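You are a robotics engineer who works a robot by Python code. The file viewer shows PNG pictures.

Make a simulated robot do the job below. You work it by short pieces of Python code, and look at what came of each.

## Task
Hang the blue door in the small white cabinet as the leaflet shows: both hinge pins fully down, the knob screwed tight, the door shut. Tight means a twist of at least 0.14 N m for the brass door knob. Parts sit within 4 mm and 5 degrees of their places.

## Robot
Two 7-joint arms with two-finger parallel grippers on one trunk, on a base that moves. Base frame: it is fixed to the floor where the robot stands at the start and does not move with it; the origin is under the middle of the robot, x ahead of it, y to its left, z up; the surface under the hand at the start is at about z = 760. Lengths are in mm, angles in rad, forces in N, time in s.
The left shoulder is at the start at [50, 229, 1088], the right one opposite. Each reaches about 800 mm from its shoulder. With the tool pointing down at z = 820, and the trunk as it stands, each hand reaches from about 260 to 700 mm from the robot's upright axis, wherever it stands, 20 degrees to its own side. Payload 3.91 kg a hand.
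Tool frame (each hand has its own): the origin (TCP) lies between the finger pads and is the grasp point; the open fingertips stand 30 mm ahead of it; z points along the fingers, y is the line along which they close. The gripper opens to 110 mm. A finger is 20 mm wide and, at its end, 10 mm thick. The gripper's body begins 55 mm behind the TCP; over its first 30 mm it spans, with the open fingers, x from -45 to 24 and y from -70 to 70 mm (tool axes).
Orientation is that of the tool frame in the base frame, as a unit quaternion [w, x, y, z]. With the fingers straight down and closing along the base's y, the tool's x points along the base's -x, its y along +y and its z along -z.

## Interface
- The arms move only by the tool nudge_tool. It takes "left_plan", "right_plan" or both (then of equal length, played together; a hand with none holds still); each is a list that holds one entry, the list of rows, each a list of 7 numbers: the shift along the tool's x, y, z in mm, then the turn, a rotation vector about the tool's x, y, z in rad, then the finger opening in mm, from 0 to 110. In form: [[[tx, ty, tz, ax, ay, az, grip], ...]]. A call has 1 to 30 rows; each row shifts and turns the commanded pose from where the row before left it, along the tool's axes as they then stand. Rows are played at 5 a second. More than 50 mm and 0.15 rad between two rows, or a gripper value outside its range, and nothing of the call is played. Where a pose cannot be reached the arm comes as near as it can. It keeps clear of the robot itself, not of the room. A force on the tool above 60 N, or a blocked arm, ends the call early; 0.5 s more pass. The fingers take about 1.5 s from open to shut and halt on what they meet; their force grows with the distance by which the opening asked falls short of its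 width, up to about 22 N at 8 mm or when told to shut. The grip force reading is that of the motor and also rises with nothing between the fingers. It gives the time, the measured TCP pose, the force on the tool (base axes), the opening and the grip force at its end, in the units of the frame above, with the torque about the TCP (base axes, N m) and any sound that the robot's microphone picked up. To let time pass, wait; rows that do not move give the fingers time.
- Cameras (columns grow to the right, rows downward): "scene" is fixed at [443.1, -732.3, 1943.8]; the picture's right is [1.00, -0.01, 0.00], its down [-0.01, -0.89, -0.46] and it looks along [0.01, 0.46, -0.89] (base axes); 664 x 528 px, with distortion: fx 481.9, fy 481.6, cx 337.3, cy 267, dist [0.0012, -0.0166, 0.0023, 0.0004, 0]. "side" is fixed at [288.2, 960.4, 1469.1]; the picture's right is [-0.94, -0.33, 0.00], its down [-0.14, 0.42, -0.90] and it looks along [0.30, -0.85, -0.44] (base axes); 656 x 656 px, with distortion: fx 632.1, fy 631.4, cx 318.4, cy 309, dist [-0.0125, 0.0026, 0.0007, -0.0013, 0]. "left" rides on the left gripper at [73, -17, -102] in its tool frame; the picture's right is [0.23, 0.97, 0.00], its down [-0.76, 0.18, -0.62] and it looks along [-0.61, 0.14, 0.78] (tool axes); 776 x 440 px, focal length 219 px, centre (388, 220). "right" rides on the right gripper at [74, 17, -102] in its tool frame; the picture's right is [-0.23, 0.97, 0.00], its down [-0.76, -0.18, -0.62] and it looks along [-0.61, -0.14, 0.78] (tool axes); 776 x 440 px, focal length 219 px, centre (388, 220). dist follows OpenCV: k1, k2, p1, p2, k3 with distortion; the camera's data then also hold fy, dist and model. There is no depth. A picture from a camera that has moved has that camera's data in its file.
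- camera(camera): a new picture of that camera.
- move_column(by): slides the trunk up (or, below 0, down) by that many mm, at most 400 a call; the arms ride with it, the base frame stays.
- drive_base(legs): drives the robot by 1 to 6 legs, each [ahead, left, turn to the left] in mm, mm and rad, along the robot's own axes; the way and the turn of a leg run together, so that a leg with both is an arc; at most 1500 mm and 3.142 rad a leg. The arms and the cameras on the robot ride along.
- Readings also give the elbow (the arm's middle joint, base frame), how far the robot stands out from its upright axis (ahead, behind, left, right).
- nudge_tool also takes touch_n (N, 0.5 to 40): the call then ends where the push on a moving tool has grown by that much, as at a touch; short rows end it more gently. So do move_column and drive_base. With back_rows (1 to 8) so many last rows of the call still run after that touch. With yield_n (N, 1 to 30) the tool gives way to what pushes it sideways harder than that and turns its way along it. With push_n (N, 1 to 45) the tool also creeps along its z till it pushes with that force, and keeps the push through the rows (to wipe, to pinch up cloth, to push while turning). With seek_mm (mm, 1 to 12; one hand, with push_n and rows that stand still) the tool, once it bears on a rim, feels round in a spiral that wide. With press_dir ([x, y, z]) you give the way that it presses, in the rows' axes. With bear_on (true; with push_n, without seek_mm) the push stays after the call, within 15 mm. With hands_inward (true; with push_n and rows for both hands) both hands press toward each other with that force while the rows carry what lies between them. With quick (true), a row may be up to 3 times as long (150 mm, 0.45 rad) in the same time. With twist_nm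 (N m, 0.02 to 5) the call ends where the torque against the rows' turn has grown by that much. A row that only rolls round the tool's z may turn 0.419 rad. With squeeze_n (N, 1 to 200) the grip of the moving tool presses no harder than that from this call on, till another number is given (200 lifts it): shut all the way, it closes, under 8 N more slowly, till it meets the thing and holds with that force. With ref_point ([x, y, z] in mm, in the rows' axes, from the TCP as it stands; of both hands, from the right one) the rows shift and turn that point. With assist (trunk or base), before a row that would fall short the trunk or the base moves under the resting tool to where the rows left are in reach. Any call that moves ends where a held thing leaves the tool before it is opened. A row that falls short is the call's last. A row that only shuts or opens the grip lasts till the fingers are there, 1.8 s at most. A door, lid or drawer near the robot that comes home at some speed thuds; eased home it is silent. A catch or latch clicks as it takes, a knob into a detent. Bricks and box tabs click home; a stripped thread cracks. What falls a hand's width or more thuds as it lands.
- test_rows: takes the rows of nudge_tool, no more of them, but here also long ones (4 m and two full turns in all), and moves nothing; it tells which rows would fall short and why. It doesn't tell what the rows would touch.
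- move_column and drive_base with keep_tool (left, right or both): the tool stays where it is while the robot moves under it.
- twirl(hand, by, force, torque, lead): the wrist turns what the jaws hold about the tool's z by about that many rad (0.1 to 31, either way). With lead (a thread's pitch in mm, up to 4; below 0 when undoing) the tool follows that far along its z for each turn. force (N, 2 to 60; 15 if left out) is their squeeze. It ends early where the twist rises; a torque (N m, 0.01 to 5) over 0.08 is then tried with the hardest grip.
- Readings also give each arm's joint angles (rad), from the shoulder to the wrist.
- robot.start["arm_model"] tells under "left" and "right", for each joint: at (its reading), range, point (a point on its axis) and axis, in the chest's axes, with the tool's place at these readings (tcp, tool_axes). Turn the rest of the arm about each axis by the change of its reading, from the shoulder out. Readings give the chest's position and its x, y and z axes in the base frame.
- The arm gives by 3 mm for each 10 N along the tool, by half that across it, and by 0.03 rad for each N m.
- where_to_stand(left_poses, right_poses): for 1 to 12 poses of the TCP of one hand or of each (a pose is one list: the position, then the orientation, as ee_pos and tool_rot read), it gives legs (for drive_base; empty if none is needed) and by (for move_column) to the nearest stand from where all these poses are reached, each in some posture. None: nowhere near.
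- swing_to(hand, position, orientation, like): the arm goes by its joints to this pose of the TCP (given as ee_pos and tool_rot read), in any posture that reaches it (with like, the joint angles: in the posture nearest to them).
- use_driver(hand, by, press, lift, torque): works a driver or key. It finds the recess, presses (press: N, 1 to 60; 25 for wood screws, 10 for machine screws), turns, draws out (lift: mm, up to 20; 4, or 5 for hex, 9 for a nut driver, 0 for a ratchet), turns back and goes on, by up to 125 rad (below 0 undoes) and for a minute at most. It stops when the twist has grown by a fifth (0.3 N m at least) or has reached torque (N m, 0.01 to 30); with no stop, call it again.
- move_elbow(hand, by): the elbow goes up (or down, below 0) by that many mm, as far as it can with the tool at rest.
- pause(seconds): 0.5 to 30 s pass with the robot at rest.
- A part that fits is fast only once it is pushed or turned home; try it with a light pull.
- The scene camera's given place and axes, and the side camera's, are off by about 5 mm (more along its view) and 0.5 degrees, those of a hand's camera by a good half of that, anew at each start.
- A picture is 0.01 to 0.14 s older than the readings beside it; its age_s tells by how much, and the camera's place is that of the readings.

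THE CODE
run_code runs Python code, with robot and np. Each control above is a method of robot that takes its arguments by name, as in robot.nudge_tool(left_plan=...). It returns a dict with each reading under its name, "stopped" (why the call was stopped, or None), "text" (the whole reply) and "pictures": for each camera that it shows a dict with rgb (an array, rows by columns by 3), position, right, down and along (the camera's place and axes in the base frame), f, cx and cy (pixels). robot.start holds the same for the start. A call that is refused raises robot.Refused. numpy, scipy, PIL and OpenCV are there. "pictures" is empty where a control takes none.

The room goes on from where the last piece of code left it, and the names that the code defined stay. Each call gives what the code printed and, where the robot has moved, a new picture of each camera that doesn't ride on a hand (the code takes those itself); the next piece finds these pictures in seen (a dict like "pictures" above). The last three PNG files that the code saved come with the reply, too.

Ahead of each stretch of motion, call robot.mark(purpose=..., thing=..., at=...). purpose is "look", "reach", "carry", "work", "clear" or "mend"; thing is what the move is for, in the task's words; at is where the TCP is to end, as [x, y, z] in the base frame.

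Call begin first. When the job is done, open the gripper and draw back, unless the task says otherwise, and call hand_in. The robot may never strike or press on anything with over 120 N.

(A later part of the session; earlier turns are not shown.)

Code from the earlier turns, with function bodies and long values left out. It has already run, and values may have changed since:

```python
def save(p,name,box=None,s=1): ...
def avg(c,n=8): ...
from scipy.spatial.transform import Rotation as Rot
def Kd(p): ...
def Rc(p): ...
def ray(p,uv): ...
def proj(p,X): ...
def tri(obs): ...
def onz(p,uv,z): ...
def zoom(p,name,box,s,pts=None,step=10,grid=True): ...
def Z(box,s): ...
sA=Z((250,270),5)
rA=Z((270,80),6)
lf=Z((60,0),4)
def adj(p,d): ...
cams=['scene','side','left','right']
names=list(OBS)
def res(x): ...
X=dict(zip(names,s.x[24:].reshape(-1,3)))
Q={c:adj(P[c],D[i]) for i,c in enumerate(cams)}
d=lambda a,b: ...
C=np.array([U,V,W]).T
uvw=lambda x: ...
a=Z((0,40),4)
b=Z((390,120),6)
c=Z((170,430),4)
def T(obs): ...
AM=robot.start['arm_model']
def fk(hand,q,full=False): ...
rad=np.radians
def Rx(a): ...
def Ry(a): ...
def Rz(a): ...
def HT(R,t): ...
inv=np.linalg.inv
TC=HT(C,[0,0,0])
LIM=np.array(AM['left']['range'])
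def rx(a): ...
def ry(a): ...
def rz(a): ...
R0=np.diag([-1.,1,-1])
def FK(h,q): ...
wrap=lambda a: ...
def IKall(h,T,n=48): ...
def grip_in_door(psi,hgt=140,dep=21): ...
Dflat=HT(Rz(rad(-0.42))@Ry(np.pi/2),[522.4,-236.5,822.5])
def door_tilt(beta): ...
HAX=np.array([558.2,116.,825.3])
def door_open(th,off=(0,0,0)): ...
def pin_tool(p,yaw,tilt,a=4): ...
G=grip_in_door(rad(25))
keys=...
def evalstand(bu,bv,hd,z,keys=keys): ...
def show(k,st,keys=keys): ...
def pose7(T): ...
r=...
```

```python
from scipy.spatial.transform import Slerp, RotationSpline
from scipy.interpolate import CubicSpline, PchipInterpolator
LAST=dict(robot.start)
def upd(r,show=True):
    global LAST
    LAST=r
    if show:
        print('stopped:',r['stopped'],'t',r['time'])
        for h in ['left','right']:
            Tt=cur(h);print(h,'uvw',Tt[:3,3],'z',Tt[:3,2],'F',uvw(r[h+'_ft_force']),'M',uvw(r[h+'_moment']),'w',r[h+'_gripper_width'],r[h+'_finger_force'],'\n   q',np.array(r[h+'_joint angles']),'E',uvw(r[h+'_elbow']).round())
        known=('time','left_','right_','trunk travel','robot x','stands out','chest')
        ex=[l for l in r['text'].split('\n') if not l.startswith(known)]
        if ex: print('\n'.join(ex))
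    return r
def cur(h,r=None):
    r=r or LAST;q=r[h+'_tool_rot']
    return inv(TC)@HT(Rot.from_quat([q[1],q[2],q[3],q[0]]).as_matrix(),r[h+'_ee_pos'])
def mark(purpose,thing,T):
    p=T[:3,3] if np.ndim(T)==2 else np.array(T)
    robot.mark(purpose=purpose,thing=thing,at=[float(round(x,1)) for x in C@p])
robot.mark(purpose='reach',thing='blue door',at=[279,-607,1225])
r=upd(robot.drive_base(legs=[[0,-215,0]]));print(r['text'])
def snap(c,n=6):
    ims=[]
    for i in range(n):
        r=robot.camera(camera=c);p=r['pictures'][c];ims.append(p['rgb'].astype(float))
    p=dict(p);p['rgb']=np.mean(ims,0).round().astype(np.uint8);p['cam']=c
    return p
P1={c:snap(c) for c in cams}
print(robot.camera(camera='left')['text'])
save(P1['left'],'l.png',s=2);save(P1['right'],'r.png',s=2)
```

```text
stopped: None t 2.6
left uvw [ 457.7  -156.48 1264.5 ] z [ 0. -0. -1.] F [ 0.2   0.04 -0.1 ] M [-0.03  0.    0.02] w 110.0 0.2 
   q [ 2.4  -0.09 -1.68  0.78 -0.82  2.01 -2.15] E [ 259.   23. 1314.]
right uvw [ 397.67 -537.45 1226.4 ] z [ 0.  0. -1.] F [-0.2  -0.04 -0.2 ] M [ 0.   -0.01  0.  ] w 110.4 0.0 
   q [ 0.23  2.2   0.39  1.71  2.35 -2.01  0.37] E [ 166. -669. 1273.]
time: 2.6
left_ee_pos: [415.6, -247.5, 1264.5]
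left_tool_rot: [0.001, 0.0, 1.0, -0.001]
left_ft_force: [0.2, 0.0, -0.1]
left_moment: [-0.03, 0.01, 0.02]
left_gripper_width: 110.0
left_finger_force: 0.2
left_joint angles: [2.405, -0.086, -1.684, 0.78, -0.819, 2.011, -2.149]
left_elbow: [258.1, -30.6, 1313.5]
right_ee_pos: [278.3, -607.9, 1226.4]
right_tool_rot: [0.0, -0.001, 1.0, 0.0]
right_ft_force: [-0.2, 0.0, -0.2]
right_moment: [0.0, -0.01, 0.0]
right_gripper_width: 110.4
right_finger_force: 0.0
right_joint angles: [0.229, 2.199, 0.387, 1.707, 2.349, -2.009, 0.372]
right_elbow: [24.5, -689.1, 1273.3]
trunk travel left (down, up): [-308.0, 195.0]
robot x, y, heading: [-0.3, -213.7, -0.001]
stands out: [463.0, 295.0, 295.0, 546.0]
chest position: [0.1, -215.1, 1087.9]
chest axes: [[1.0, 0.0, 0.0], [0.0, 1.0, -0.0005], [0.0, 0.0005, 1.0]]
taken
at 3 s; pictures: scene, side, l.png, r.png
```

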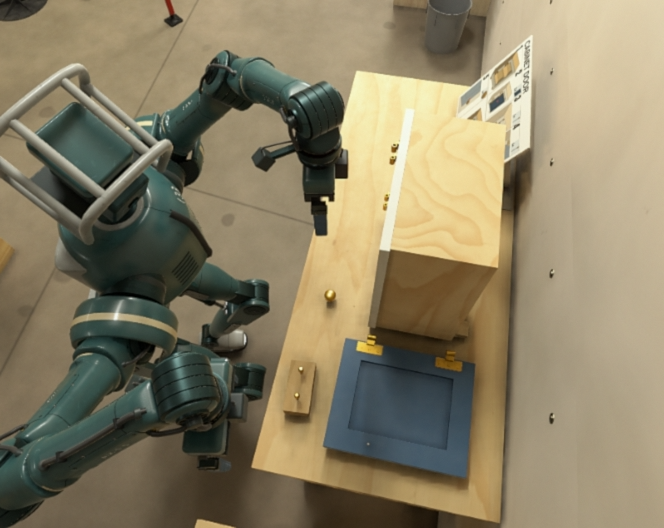

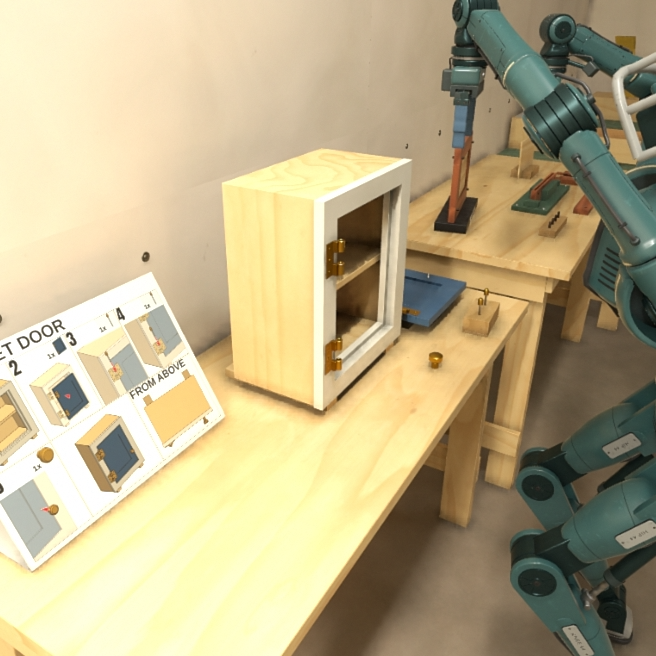

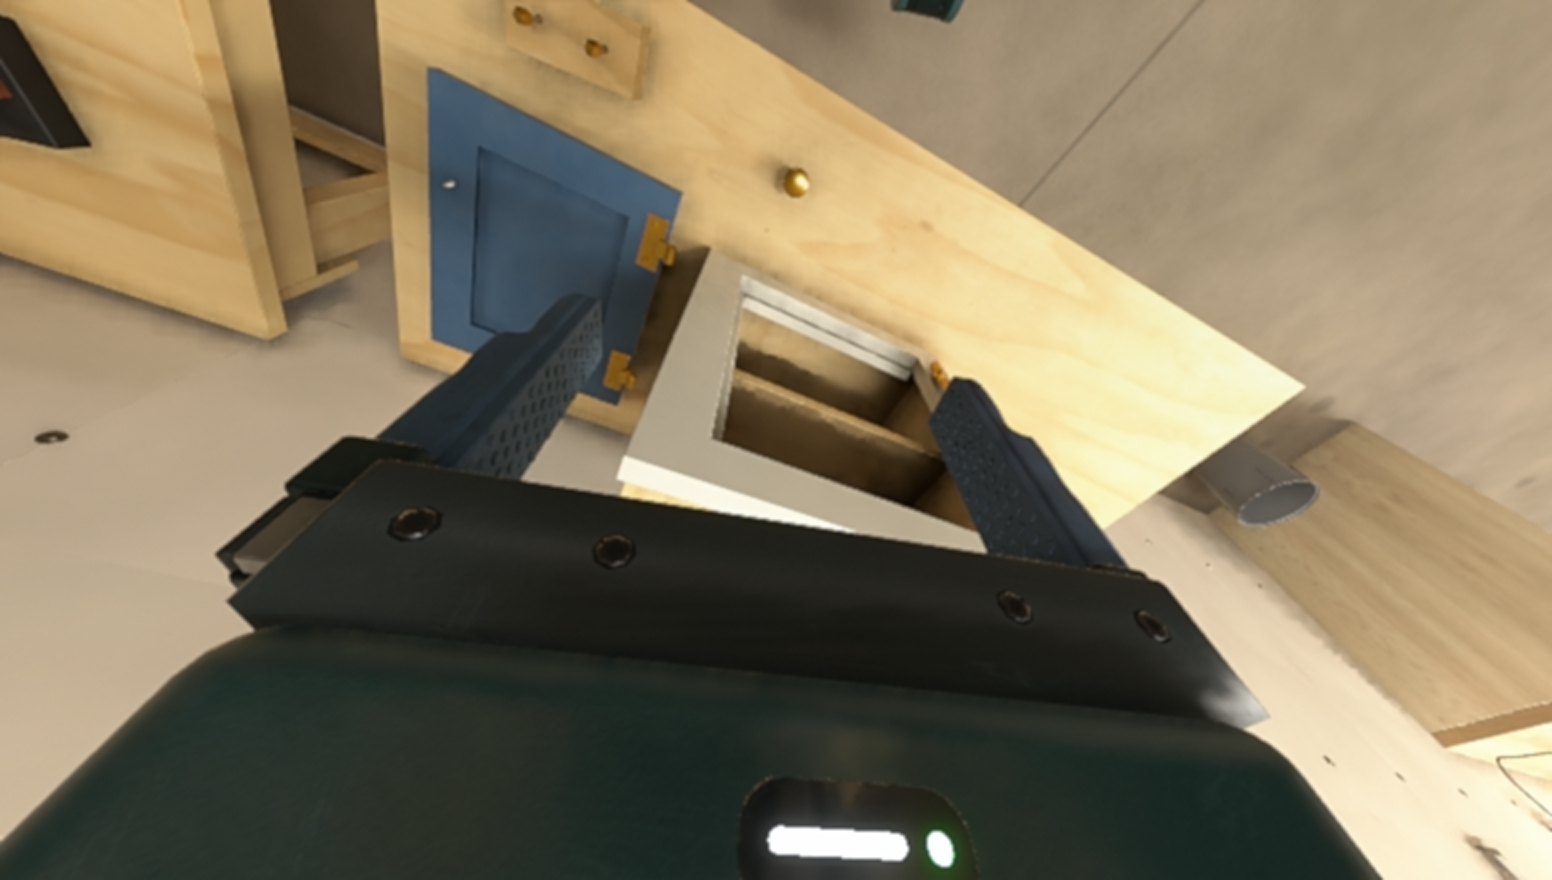

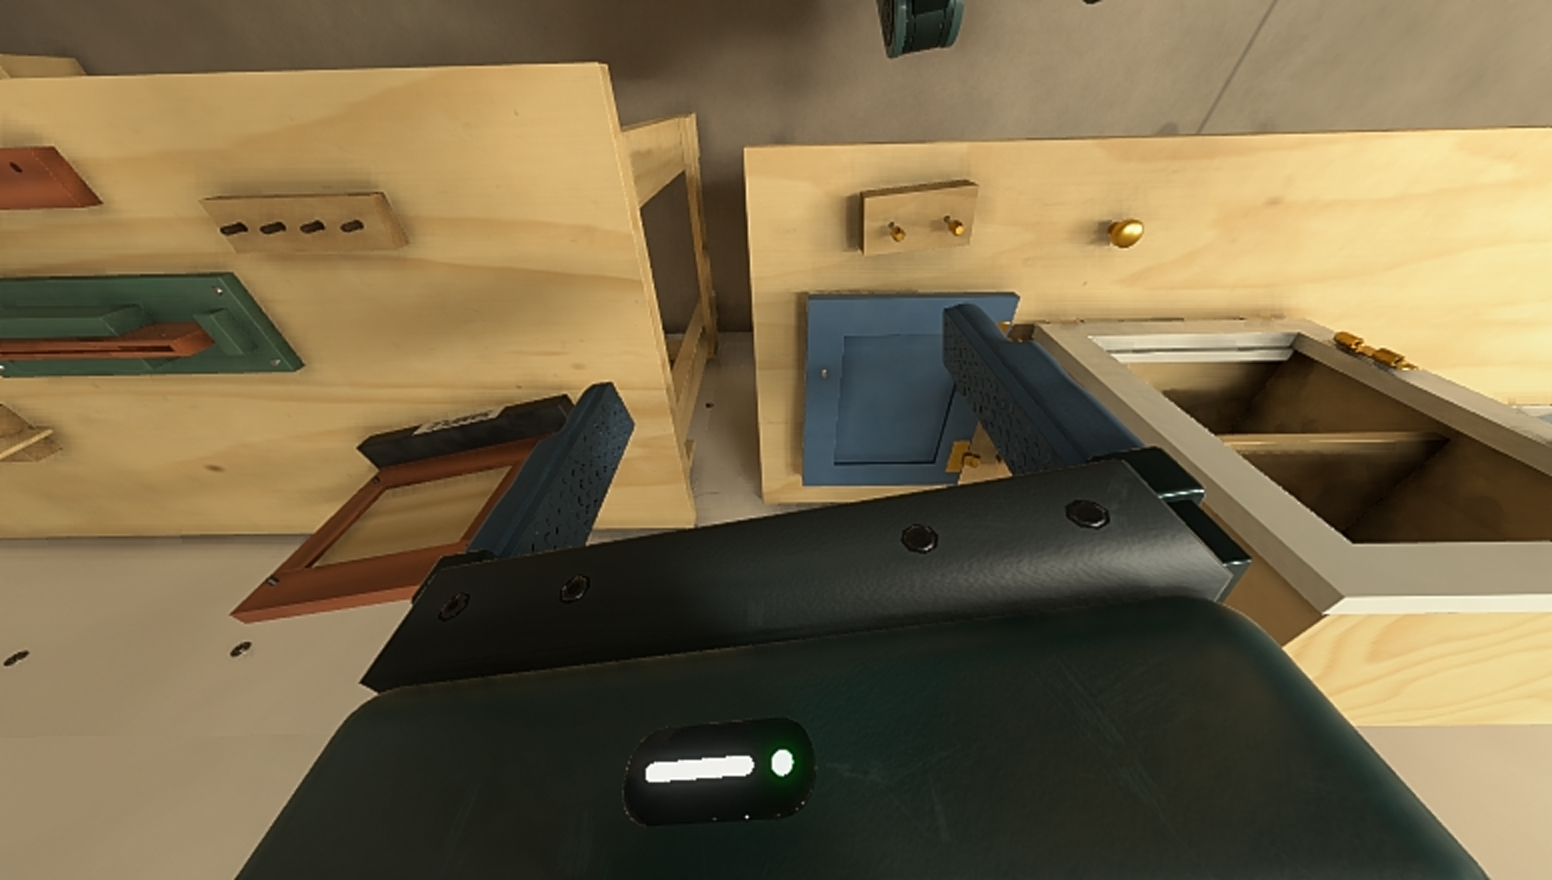

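```python
def chest(r=None):
    r=r or LAST;return inv(TC)@HT(np.array(r['chest axes']).T,r['chest position'])
def orth(T):
    T=T.copy();T[:3,:3]=Rot.from_matrix(T[:3,:3]).as_matrix();return T
def est(h,r=None):
    r=r or LAST;A=cur(h,r);B=chest(r)@FK(h,r[h+'_joint angles'])[0]
    A[:3,3]=.65*A[:3,3]+.35*B[:3,3];return A
CMD={h:est(h) for h in ['left','right']};GR={'left':110.,'right':110.}
def path(Ts,step=38,rstep=.115,nmin=2,ease=True,n=None):
    d=[max(np.linalg.norm(b[:3,3]-a[:3,3])/step,Rot.from_matrix(a[:3,:3].T@b[:3,:3]).magnitude()/rstep,1e-3) for a,b in zip(Ts,Ts[1:])]
    s=np.r_[0,np.cumsum(d)]
    ps=PchipInterpolator(s,[t[:3,3] for t in Ts]);RR=Rot.from_matrix([t[:3,:3] for t in Ts])
    rv=PchipInterpolator(s,(RR*RR[0].inv()).as_rotvec())
    n=n or max(nmin,int(np.ceil(s[-1]+(2 if ease else 0))))
    w=np.ones(n)
    if ease and n>=5: w[0]=w[-1]=.35;w[1]=w[-2]=.7
    tt=np.cumsum(w)/w.sum()*s[-1]
    return [HT((Rot.from_rotvec(rv(t))*RR[0]).as_matrix(),ps(t)) for t in np.clip(tt,0,s[-1])]
def rows(T0,Ts,g):
    g=np.broadcast_to(g,(len(Ts),));out=[]
    for t,gi in zip(Ts,g):
        d=inv(T0)@t;out.append([float(x) for x in np.r_[d[:3,3],Rot.from_matrix(d[:3,:3]).as_rotvec(),gi]]);T0=t
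    return out
def test(**pl):
    r=robot.test_rows(**{h+'_plan':[rows(CMD[h],Ts,GR[h])] for h,Ts in pl.items()});print(r['text']);return r
def go(left=None,right=None,gl=None,gr=None,show=True,**kw):
    pl={};gs={}
    for h,Ts,g in [('left',left,gl),('right',right,gr)]:
        if Ts is not None:
            g=GR[h] if g is None else g;pl[h]=Ts;gs[h]=g
    r=robot.nudge_tool(**{h+'_plan':[rows(CMD[h],pl[h],gs[h])] for h in pl},**kw)
    upd(r,show)
    for h in pl:
        GR[h]=float(np.ravel(gs[h])[-1])
        e=est(h);err=e[:3,3]-pl[h][-1][:3,3]
        if show: print(h,'meas-cmd',err,np.degrees(Rot.from_matrix(e[:3,:3]@pl[h][-1][:3,:3].T).as_rotvec()))
        free=not r['stopped'] and not any(k in kw for k in ['push_n','yield_n'])
        CMD[h]=pl[h][-1] if free else e
    return r
def sh(T,d): return HT(np.eye(3),d)@T
def tsh(T,d): return T@HT(np.eye(3),d)
Lp=pin_tool([436.7,-352,837],rad(-35),rad(20))
Lpre=tsh(Lp,[0,0,-28])
pl=path([CMD['left'],sh(tsh(Lp,[0,0,-50]),[10,15,50]),Lpre]);print(len(pl));test(left=pl)
for k,t in enumerate(pl[::3]): print(t[:3,3],t[:3,3]-190*t[:3,2])
```

```text
17
left hand would fall short: row 13, 14, 15, 16, 17 (row 13: joint 5 at its end (1 is at the shoulder); short by 13.0 mm and 0.017 rad; another posture of the arm reaches the last pose; with assist the robot looks for a place from which the rows are in reach)
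[ 453.12 -158.58 1256.92] [ 441.33 -155.77 1446.53]
[ 424.4  -179.75 1194.93] [ 340.53 -149.66 1362.74]
[ 403.83 -208.95 1118.88] [ 275.9  -145.19 1244.06]
[ 392.72 -242.78 1036.81] [ 249.28 -153.91 1124.14]
[ 388.52 -279.83  950.31] [ 242.35 -178.62 1017.33]
[ 393.32 -317.4   867.02] [ 247.07 -215.    932.  ]
at 3 s; pictures: scene, side
```

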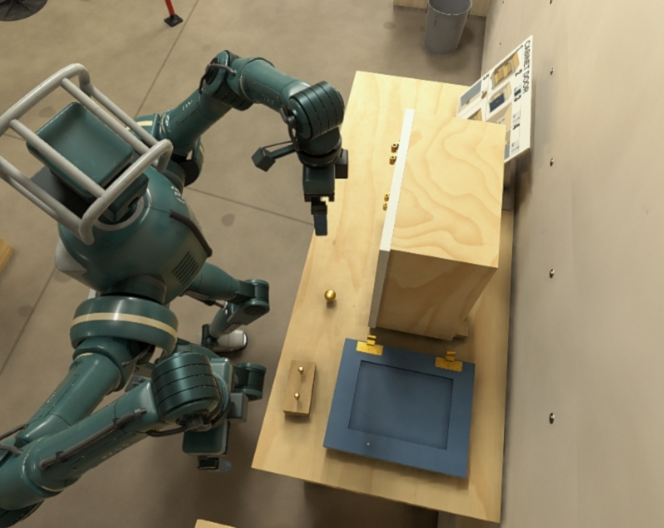

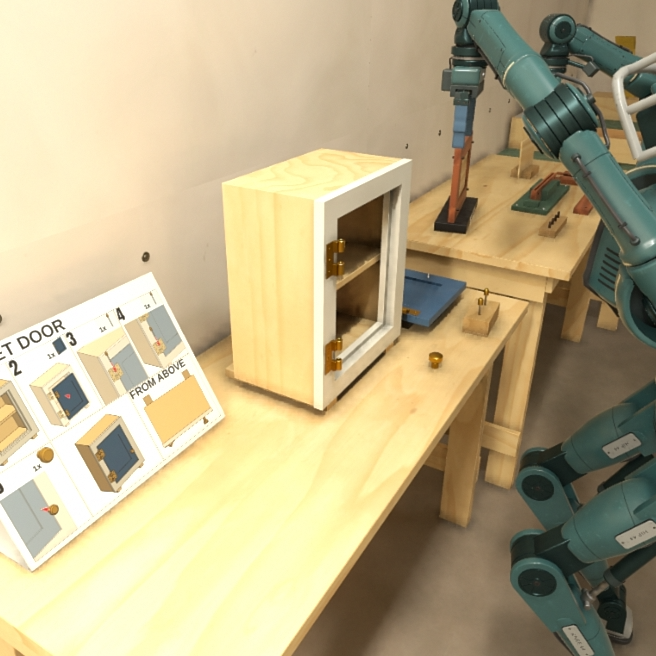

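```python
B=chest();st=(B[0,3],B[1,3],rad(11.9),B[2,3])
kk={f'pin{y}':('left',pin_tool([436.7,-352,837],rad(y),rad(20))) for y in [-35,-55]}
kk['Ltop']=keys['Ltop'];kk['Llow']=keys['Llow']
for k in kk: show(k,st,kk)
for y in [-45,-55,-65]:
    Lp=pin_tool([436.7,-352,837],rad(y),rad(20))
    print(y);test(left=[sh(tsh(Lp,[0,0,-50]),[10,15,50]),Lp,sh(Lp,[0,0,70]),sh(keys['Ltop'][1],[-60,0,0]),keys['Ltop'][1],sh(keys['Ltop'][1],[-60,0,-70]),sh(Lp,[0,-60,0]),sh(Lp,[0,-60,70]),sh(keys['Llow'][1],[-50,0,70]),keys['Llow'][1]])
```

```text
pin-35
   0.41 sw 0.52 [ 0.47  0.01 -1.35  1.91 -0.31 -1.01  0.79] E [191.  38. 813.]
   0.44 sw 0.79 [ 0.68  0.04 -1.51  1.91 -0.28 -1.08  1.03] E [239.  57. 847.]
   0.44 sw 1.05 [ 0.89  0.03 -1.68  1.91 -0.24 -1.13  1.27] E [283.  64. 890.]
   0.4 sw 1.31 [ 1.09 -0.01 -1.84  1.91 -0.18 -1.18  1.5 ] E [318.  60. 941.]
   0.33 sw 1.57 [ 1.29 -0.08 -1.99  1.91 -0.12 -1.21  1.73] E [342.  44. 996.]
   0.23 sw 1.83 [ 1.48 -0.17 -2.12  1.91 -0.05 -1.23  1.96] E [ 354.   17. 1050.]
   0.11 sw 2.09 [ 1.66 -0.29 -2.23  1.91  0.02 -1.23  2.19] E [ 354.  -18. 1101.]
   0.03 sw 0.52 [ 0.47  0.01 -1.35  1.91  2.83  1.01 -2.35] E [191.  38. 813.]
   0.0 sw 0.79 [ 0.68  0.04 -1.51  1.91  2.86  1.08 -2.11] E [239.  57. 847.]
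pin-55
   0.5 sw 0.52 [ 0.46  0.1  -1.17  1.9   0.29 -0.75  0.21] E [186.  65. 814.]
   0.56 sw 0.79 [ 0.66  0.16 -1.35  1.9   0.2  -0.7   0.53] E [230.  94. 847.]
   0.59 sw 1.05 [ 0.88  0.19 -1.54  1.9   0.08 -0.67  0.87] E [270. 110. 891.]
   0.57 sw 1.31 [ 1.09  0.17 -1.74  1.9  -0.04 -0.66  1.22] E [305. 113. 941.]
   0.52 sw 1.57 [ 1.29  0.12 -1.93  1.9  -0.17 -0.69  1.56] E [332. 102. 996.]
   0.43 sw 1.83 [ 1.48  0.03 -2.1   1.9  -0.26 -0.73  1.88] E [ 350.   79. 1050.]
   0.31 sw 2.09 [ 1.65 -0.09 -2.25  1.9  -0.33 -0.8   2.18] E [ 356.   45. 1101.]
   0.17 sw 2.36 [ 1.81 -0.23 -2.38  1.9  -0.37 -0.87  2.46] E [ 351.    1. 1144.]
   0.01 sw 0.52 [ 0.46  0.1  -1.17  1.9  -2.85  0.75 -2.93] E [186.  65. 814.]
   0.05 sw 2.09 [ 1.65 -0.09 -2.25  1.9   2.81  0.8  -0.96] E [ 356.   45. 1101.]
   0.09 sw 2.36 [ 1.81 -0.23 -2.38  1.9   2.77  0.87 -0.69] E [ 351.    1. 1144.]
Ltop
   0.22 sw 0.52 [ 1.16  0.4  -0.32  2.01  0.4  -1.78  0.45] E [287. 193. 989.]
   0.33 sw 0.79 [ 1.26  0.6  -0.52  2.01  0.56 -1.68  0.65] E [ 260.  240. 1024.]
   0.46 sw 1.05 [ 1.43  0.78 -0.77  2.01  0.71 -1.54  0.83] E [ 229.  274. 1069.]
   0.5 sw 1.31 [ 1.69  0.91 -1.12  2.01  0.83 -1.39  1.  ] E [ 197.  294. 1121.]
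   0.5 sw 1.57 [ 2.05  0.96 -1.55  2.01  0.92 -1.22  1.15] E [ 165.  297. 1177.]
   0.06 sw 1.57 [-1.1   2.18  1.59  2.01  0.92 -1.22  1.15] E [ 165.  297. 1177.]
   0.5 sw 1.83 [ 2.41  0.92 -1.99  2.01  0.99 -1.03  1.29] E [ 137.  283. 1234.]
   0.34 sw 1.83 [-0.73  2.23  1.16  2.01  0.99 -1.03  1.29] E [ 137.  283. 1234.]
   0.23 sw 2.09 [ 2.68  0.79 -2.34  2.01  1.04 -0.84  1.43] E [ 114.  253. 1286.]
   0.22 sw 2.09 [-0.46  2.35  0.8   2.01  1.04 -0.84  1.43] E [ 114.  253. 1286.]
   0.05 sw 2.36 [-0.28  2.52  0.54  2.01  1.06 -0.65  1.6 ] E [  97.  211. 1331.]
   0.12 sw 0.52 [ 1.16  0.4  -0.32  2.01 -2.74  1.78 -2.69] E [287. 193. 989.]
   0.29 sw 0.79 [ 1.26  0.6  -0.52  2.01 -2.58  1.68 -2.49] E [ 260.  240. 1024.]
   0.43 sw 1.05 [ 1.43  0.78 -0.77  2.01 -2.43  1.54 -2.31] E [ 229.  274. 1069.]
   0.5 sw 1.31 [ 1.69  0.91 -1.12  2.01 -2.32  1.39 -2.14] E [ 197.  294. 1121.]
   0.5 sw 1.57 [ 2.05  0.96 -1.55  2.01 -2.22  1.22 -2.  ] E [ 165.  297. 1177.]
   0.06 sw 1.57 [-1.1   2.18  1.59  2.01 -2.22  1.22 -2.  ] E [ 165.  297. 1177.]
   0.5 sw 1.83 [ 2.41  0.92 -1.99  2.01 -2.15  1.03 -1.85] E [ 137.  283. 1234.]
   0.34 sw 1.83 [-0.73  2.23  1.16  2.01 -2.15  1.03 -1.85] E [ 137.  283. 1234.]
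   0.23 sw 2.09 [ 2.68  0.79 -2.34  2.01 -2.1   0.84 -1.71] E [ 114.  253. 1286.]
   0.22 sw 2.09 [-0.46  2.35  0.8   2.01 -2.1   0.84 -1.71] E [ 114.  253. 1286.]
   0.05 sw 2.36 [-0.28  2.52  0.54  2.01 -2.08  0.65 -1.54] E [  97.  211. 1331.]
Llow
   0.39 sw 0.52 [ 0.3   0.47 -0.2   2.12  0.33 -1.06  0.28] E [118. 179. 828.]
   0.39 sw 0.79 [ 0.38  0.69 -0.38  2.12  0.32 -0.98  0.53] E [113. 233. 868.]
   0.39 sw 1.05 [ 0.53  0.88 -0.62  2.12  0.28 -0.92  0.81] E [114. 276. 919.]
   0.39 sw 1.31 [ 0.82  1.04 -0.99  2.12  0.22 -0.86  1.1 ] E [122. 305. 979.]
   0.39 sw 1.57 [ 1.27  1.11 -1.52  2.12  0.14 -0.82  1.4 ] E [ 136.  318. 1043.]
   0.39 sw 1.83 [ 1.74  1.06 -2.08  2.12  0.04 -0.8   1.72] E [ 155.  314. 1107.]
   0.09 sw 2.09 [ 2.05  0.91 -2.47  2.12 -0.07 -0.8   2.05] E [ 177.  294. 1166.]
   0.06 sw 2.09 [-1.09  2.23  0.67  2.12 -0.07 -0.8   2.05] E [ 177.  294. 1166.]
   0.14 sw 2.36 [-0.92  2.42  0.41  2.12 -0.16 -0.83  2.36] E [ 202.  259. 1217.]
   0.05 sw 0.52 [ 0.3   0.47 -0.2   2.12 -2.81  1.06 -2.86] E [118. 179. 828.]
   0.04 sw 0.79 [ 0.38  0.69 -0.38  2.12 -2.83  0.98 -2.61] E [113. 233. 868.]
   0.0 sw 1.05 [ 0.53  0.88 -0.62  2.12 -2.86  0.92 -2.33] E [114. 276. 919.]
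-45
left hand would fall short: row 1, 2, 3, 4, 7, 8, 9, 10 (row 1: joint 5 at its end (1 is at the shoulder); short by 35.0 mm and 0.14 rad; another posture of the arm reaches the last pose; with assist the robot looks for a place from which the rows are in reach)
-55
left hand would fall short: row 7, 8, 9 (row 7: joint 5 at its end (1 is at the shoulder); short by 312.0 mm and 0.611 rad; another posture of the arm reaches the last pose; with assist the robot looks for a place from which the rows are in reach)
-65
left hand would fall short: row 7 (row 7: joint 5 at its end (1 is at the shoulder); short by 281.0 mm and 0.628 rad; another posture of the arm reaches the last pose; with assist the robot looks for a place from which the rows are in reach)
at 3 s; pictures: scene, side
```

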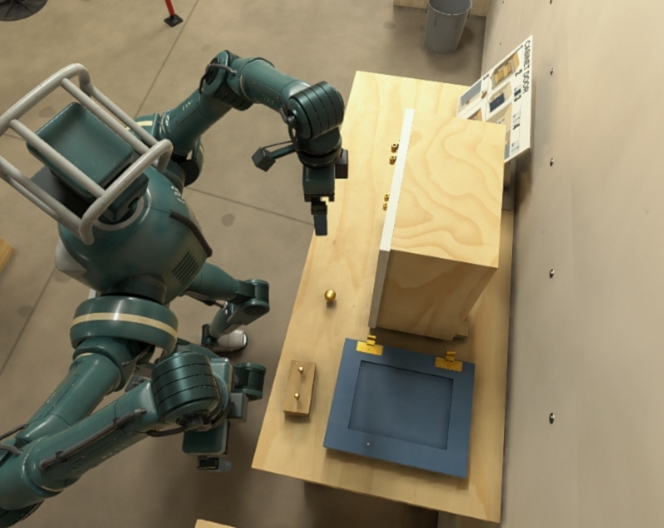

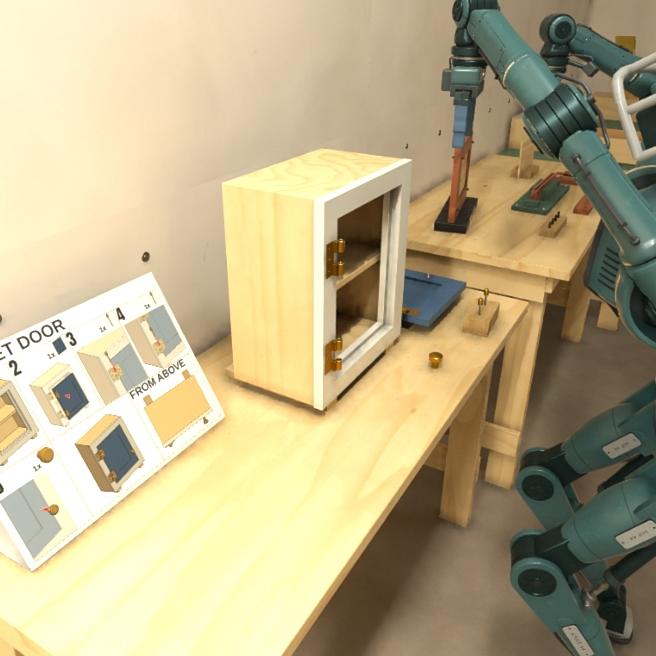

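```python
def best(h,Tt,sw,sign):
    sol=[o for o in IKall(h,inv(chest())@Tt,96) if o[2][5]*sign>0 and o[2][1]<1.5]
    return min(sol,key=lambda o:abs(o[1]-sw))[2]
def simswing(h,q1):
    q0=np.array(LAST[h+'_joint angles']);B=chest();A=(B@FK(h,q0)[0])[:3,3];E_=(B@FK(h,q1)[0])[:3,3]
    for s in np.linspace(0,1,11):
        Tt,S,E,Wr=FK(h,q0+(q1-q0)*s);Tt=B@Tt;p=Tt[:3,3];dd=(E_-A)/np.linalg.norm(E_-A)
        print(round(s,1),'tcp',p.round(),'W',(B@np.r_[Wr,1])[:3].round(),'E',(B@np.r_[E,1])[:3].round(),'off',round(np.linalg.norm(np.cross(p-A,dd))))
Lp=pin_tool([436.7,-352,837],rad(-45),rad(20))
Lsw=sh(tsh(Lp,[0,0,-55]),[0,0,65])
ql=best('left',Lsw,1.2,-1);print(ql);simswing('left',ql)
Rg=door_tilt(rad(9.5))@G
Rsw=HT(Rx(-rad(14))@Rg[:3,:3],Rg[:3,3]+[-45,-60,110])
qr=best('right',Rsw,1.7,1);print(qr);simswing('right',qr)
```

```text
[ 1.08  0.2  -1.58  2.24  0.05 -1.13  1.14]
0.0 tcp [ 458. -156. 1264.] W [ 457. -156. 1454.] E [ 259.   22. 1314.] off 0
0.1 tcp [ 482. -211. 1201.] W [ 486. -164. 1385.] E [ 286.   36. 1285.] off 48
0.2 tcp [ 486. -266. 1151.] W [ 500. -173. 1316.] E [ 308.   50. 1253.] off 81
0.3 tcp [ 478. -315. 1116.] W [ 500. -181. 1248.] E [ 326.   62. 1217.] off 107
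0.4 tcp [ 465. -352. 1094.] W [ 487. -187. 1186.] E [ 339.   74. 1179.] off 127
0.5 tcp [ 454. -375. 1080.] W [ 463. -192. 1130.] E [ 346.   85. 1139.] off 139
0.6 tcp [ 448. -383. 1066.] W [ 431. -195. 1083.] E [ 349.   94. 1098.] off 139
0.7 tcp [ 443. -377. 1044.] W [ 391. -195. 1046.] E [ 345.  102. 1057.] off 125
0.8 tcp [ 434. -360. 1013.] W [ 347. -191. 1019.] E [ 336.  110. 1017.] off 98
0.9 tcp [ 415. -333.  973.] W [ 302. -183. 1002.] E [322. 116. 978.] off 56
1.0 tcp [ 383. -298.  930.] W [ 257. -172.  995.] E [303. 120. 941.] off 0
[ 2.16  1.48 -2.46  1.45 -0.16  0.9   2.87]
0.0 tcp [ 397. -537. 1226.] W [ 397. -537. 1416.] E [ 167. -670. 1276.] off 0
0.1 tcp [ 458. -607. 1206.] W [ 399. -609. 1387.] E [ 146. -691. 1247.] off 79
0.2 tcp [ 507. -688. 1186.] W [ 403. -672. 1344.] E [ 134. -708. 1215.] off 163
0.3 tcp [ 545. -759. 1163.] W [ 410. -719. 1290.] E [ 130. -720. 1181.] off 235
0.4 tcp [ 579. -805. 1140.] W [ 423. -747. 1232.] E [ 135. -729. 1149.] off 283
0.5 tcp [ 615. -815. 1119.] W [ 442. -758. 1175.] E [ 147. -733. 1122.] off 298
0.6 tcp [ 650. -788. 1100.] W [ 464. -753. 1123.] E [ 165. -734. 1100.] off 279
0.7 tcp [ 677. -727. 1079.] W [ 487. -739. 1081.] E [ 187. -731. 1087.] off 230
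0.8 tcp [ 684. -649. 1048.] W [ 508. -720. 1048.] E [ 209. -727. 1083.] off 161
0.9 tcp [ 663. -577. 1002.] W [ 524. -704. 1027.] E [ 229. -722. 1087.] off 82
1.0 tcp [ 616. -537.  946.] W [ 534. -695. 1015.] E [ 246. -716. 1098.] off 0
at 3 s; pictures: none, as the robot has not moved
```

```python
q0=np.array(LAST['right_joint angles']);B=chest()
def devs(q1):
    Ts=[B@FK('right',q0+(q1-q0)*s)[0] for s in np.linspace(0,1,13)];p=np.array([t[:3,3] for t in Ts])
    dd=(p[-1]-p[0])/np.linalg.norm(p[-1]-p[0])
    return np.linalg.norm(np.cross(p-p[0],dd),axis=1).max(),p[:,1].min(),np.linalg.norm(np.diff(p,axis=0),axis=1).sum()
out=[]
for du in [-70,-30]:
 for dv in [-60,-20]:
  for dz in [90,160]:
   for tl in [0,14,28]:
    for yw in [0,-15,-30]:
     Tt=HT(Rz(rad(yw))@Rx(-rad(tl))@Rg[:3,:3],Rg[:3,3]+[du,dv,dz])
     for o in IKall('right',inv(B)@Tt,32):
        if o[2][5]>0.3 and .7<o[1]<2.2 and o[0]>.1: out.append((*devs(o[2]),du,dv,dz,tl,yw,o[1],o[2]))
out.sort(key=lambda o:o[0])
for o in out[:14]: print(np.array(o[:-1]),o[-1])
print()
for o in [o for o in out if o[7]==0][:8]: print(np.array(o[:-1]),o[-1])
# can the present posture do the door?
Rpre=HT(Rx(-rad(10))@Rg[:3,:3],Rg[:3,3]+[-25,-50,5])
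test(right=[Rsw,Rpre,Rg,sh(Rg,[0,-20,60]),keys['Rup'][1],sh(keys['Rfin'][1],[-40,-20,0]),keys['Rfin'][1]])
```

```text
[  63.99 -537.28  383.15  -30.    -20.    160.      0.    -30.      2.16] [-0.22  1.93 -0.28  1.91  1.49  0.44  1.74]
[  68.92 -545.93  365.75  -70.    -20.    160.      0.    -30.      2.16] [ 0.08  1.94 -0.59  2.05  1.53  0.46  1.65]
[  79.06 -536.64  443.68  -30.    -20.     90.      0.    -30.      1.96] [-0.68  1.67  0.18  1.84  1.32  0.37  1.66]
[  79.66 -536.64  444.5   -30.    -20.     90.      0.    -30.      2.16] [-0.61  1.82 -0.02  1.84  1.49  0.52  1.6 ]
[  84.97 -539.66  429.09  -70.    -20.     90.      0.    -30.      2.16] [-0.18  1.8  -0.46  1.97  1.52  0.53  1.51]
[  89.02 -586.63  412.14  -30.    -60.    160.      0.    -30.      2.16] [-0.08  1.91 -0.43  1.83  1.21  0.48  2.  ]
[  95.26 -597.24  396.99  -70.    -60.    160.      0.    -30.      2.16] [ 0.23  1.94 -0.75  1.96  1.24  0.49  1.93]
[ 100.44 -571.09  468.35  -30.    -60.     90.      0.    -30.      2.16] [-0.43  1.78 -0.2   1.75  1.24  0.54  1.84]
[ 107.34 -593.39  449.63  -70.    -20.     90.      0.    -30.      1.96] [ 0.5   1.67 -1.03  1.97  1.37  0.37  1.56]
[ 109.87 -598.42  458.07  -70.    -60.     90.      0.    -30.      2.16] [ 0.09  1.78 -0.74  1.89  1.26  0.55  1.76]
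[ 115.29 -622.02  437.83  -30.    -60.    160.      0.    -30.      1.96] [ 0.2   1.77 -0.57  1.83  0.92  0.34  2.19]
[ 118.51 -606.61  484.42  -30.    -60.     90.      0.    -30.      1.96] [-0.13  1.64 -0.37  1.75  0.99  0.41  1.99]
[ 126.09 -640.19  429.23  -70.    -60.    160.      0.    -30.      1.96] [ 0.64  1.84 -1.03  1.96  0.96  0.34  2.11]
[ 143.62 -583.85  483.54  -30.    -20.    160.      0.    -15.      2.16] [-0.37  1.91 -0.14  1.71  0.82  0.65  2.34]

[ 197.71 -586.43  564.93  -30.    -20.    160.      0.      0.      2.16] [-0.68  1.92  0.16  1.47  0.53  0.96  2.57]
[ 200.33 -601.35  545.53  -70.    -20.    160.      0.      0.      2.16] [-0.32  1.89 -0.19  1.64  0.53  0.93  2.52]
[ 206.92 -580.68  574.39  -30.    -20.    160.      0.      0.      1.96] [-0.81  1.79  0.44  1.47  0.3   0.91  2.72]
[ 210.19 -609.8   583.63  -30.    -60.    160.      0.      0.      2.16] [-0.68  1.88  0.15  1.35  0.48  1.08  2.62]
[ 210.7  -582.69  595.89  -70.    -20.     90.      0.      0.      2.16] [-0.76  1.8   0.14  1.57  0.52  0.93  2.4 ]
[ 210.96 -612.53  556.67  -70.    -20.    160.     14.      0.      2.16] [-0.21  1.96 -0.24  1.69  0.31  0.79  2.65]
[ 211.02 -601.95  578.68  -30.    -20.    160.     14.      0.      2.16] [-0.52  1.97  0.06  1.52  0.3   0.83  2.69]
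[ 213.1  -628.89  564.4   -70.    -60.    160.      0.      0.      2.16] [-0.27  1.86 -0.26  1.53  0.47  1.04  2.57]
every row is in reach
at 3 s; pictures: scene, side
```

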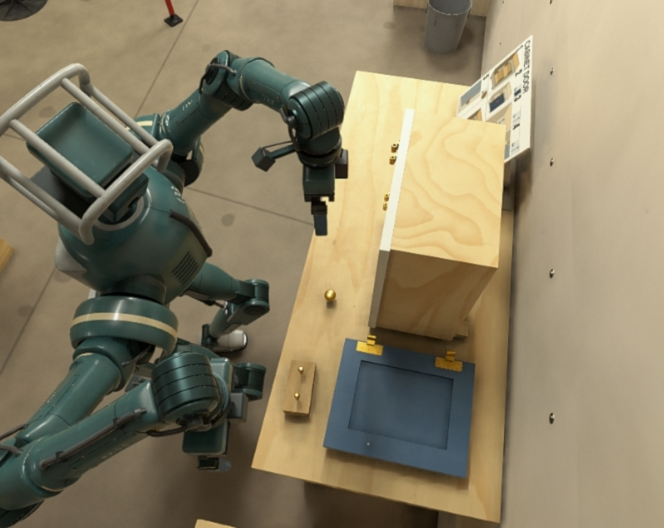

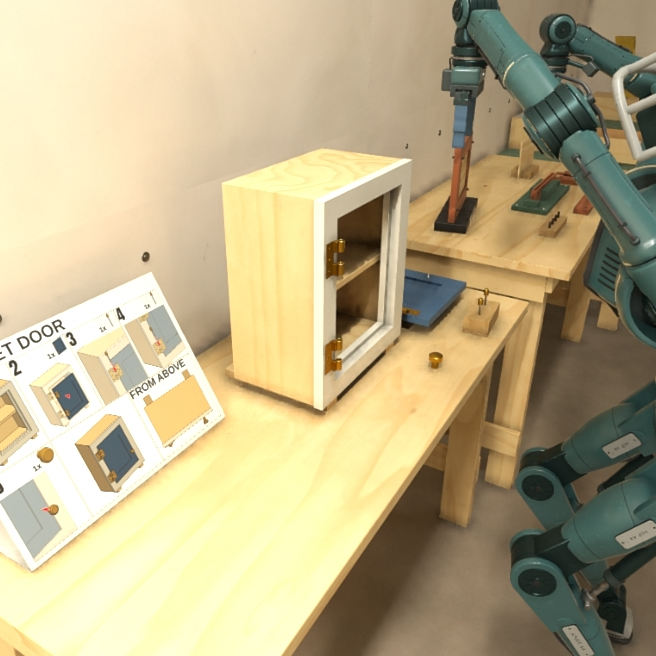

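```python
def swing(h,T,q):
    p=pose7(T);r=upd(robot.swing_to(hand=h,position=p[:3],orientation=p[3:],like=[float(x) for x in q]))
    print('err',est(h)[:3,3]-T[:3,3]);CMD[h]=T if not r['stopped'] else est(h);return r
mark('reach','hinge pin',Lp)
swing('left',Lsw,ql)
L2=snap('left')
zoom(L2,'l.png',(0,0,776,440),2,pts=[X['pin1'],X['pin2'],X['DBL'],X['DBR'],X['DTR']],step=50)
```

```text
stopped: None t 7.1
left uvw [ 382.36 -298.47  929.3 ] z [ 0.67 -0.66 -0.34] F [ 0.79 -0.85  0.1 ] M [-0.01 -0.02 -0.02] w 110.0 0.1 
   q [ 1.13  0.2  -1.62  2.24  0.05 -1.14  1.21] E [312. 120. 954.]
right uvw [ 397.75 -537.84 1225.9 ] z [ 0.  0. -1.] F [ 0.2  -0.47  0.2 ] M [0.01 0.01 0.02] w 110.4 0.1 
   q [ 0.23  2.2   0.39  1.71  2.35 -2.01  0.37] E [ 166. -671. 1274.]
err [-0.63 -0.04 -0.03]
at 7 s; pictures: scene, side, l.png
```

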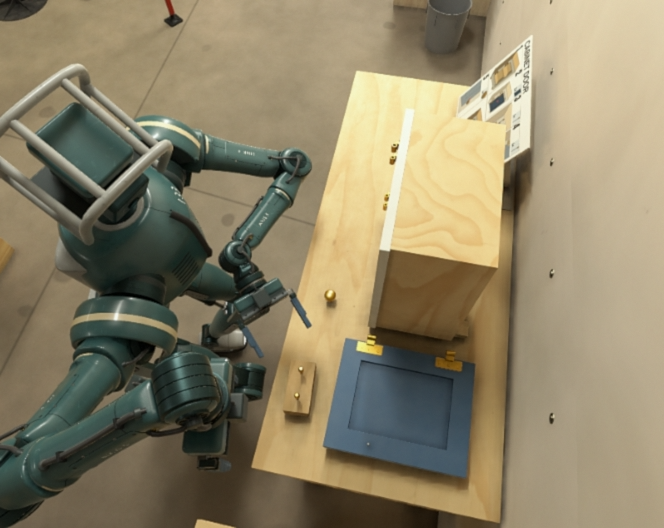

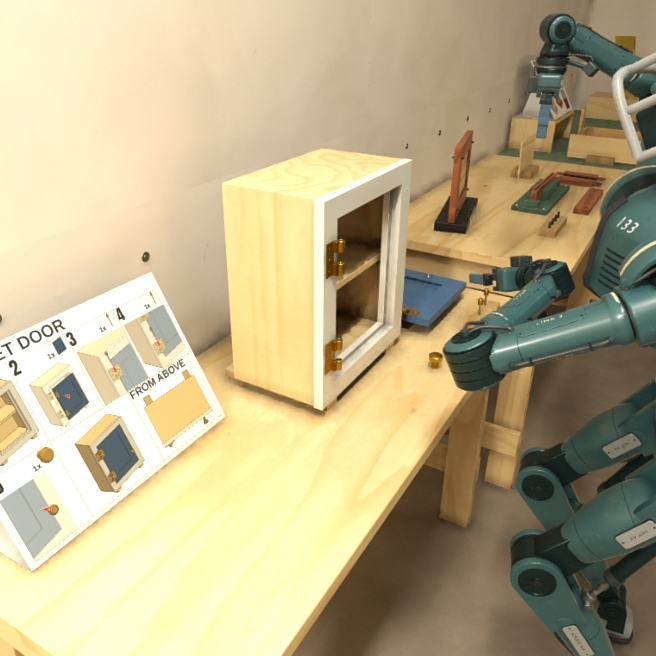

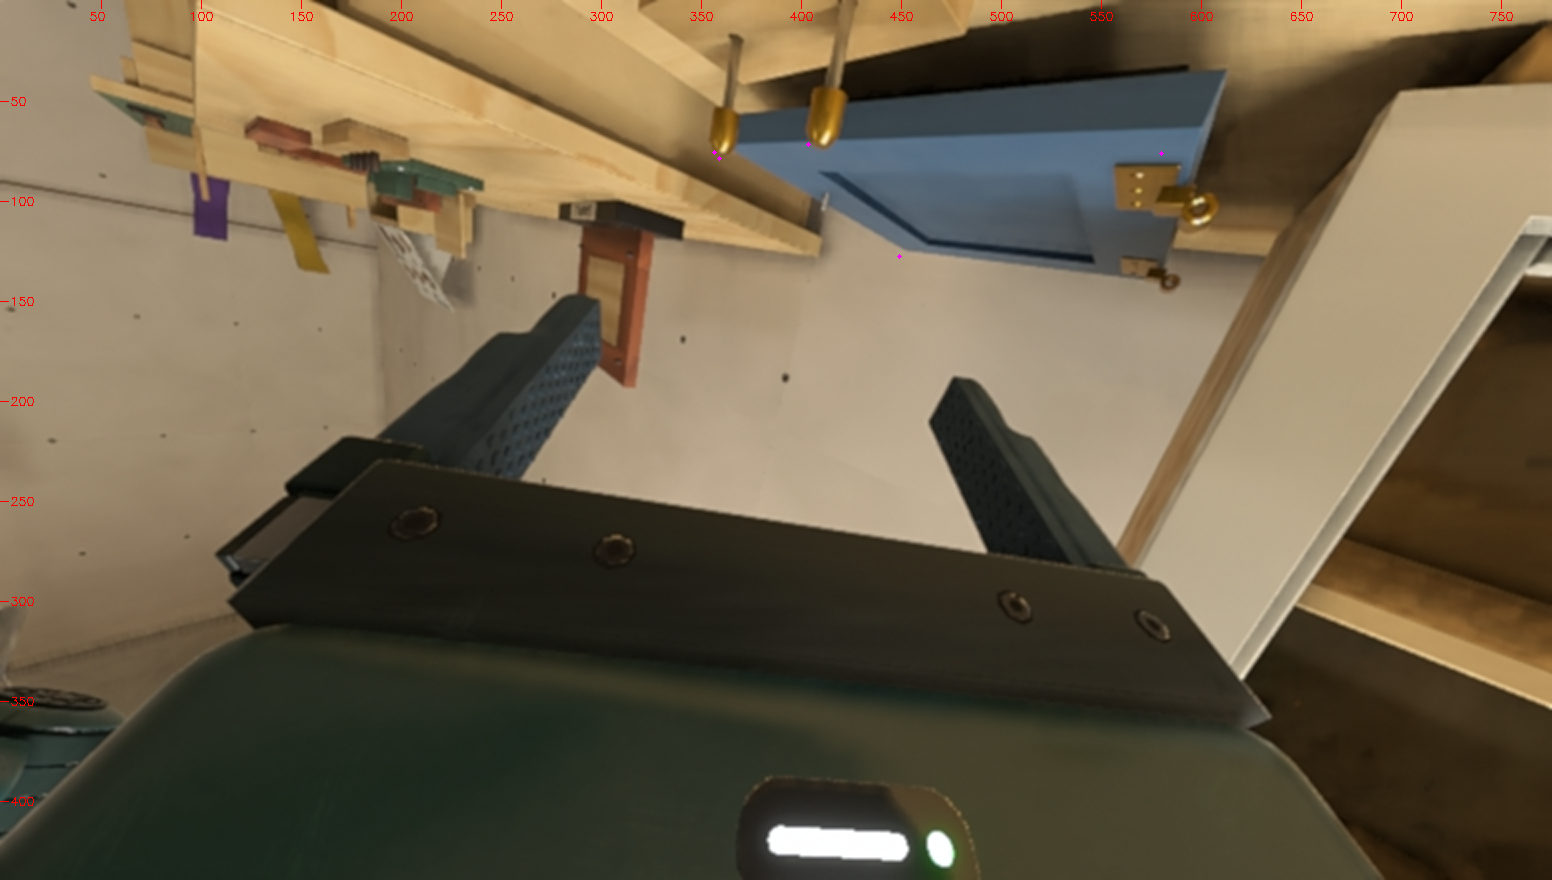

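```python
S2={c:snap(c) for c in ['scene','side']}
allp=[X[n] for n in names]
zoom(P1['left'],'a.png',(180,0,500,270),4,pts=allp)
zoom(P1['right'],'b.png',(360,60,700,320),4,pts=allp)
zoom(L2,'c.png',(340,0,776,160),3.5,pts=allp,step=20)
```

```text
at 7 s; pictures: a.png, b.png, c.png
```

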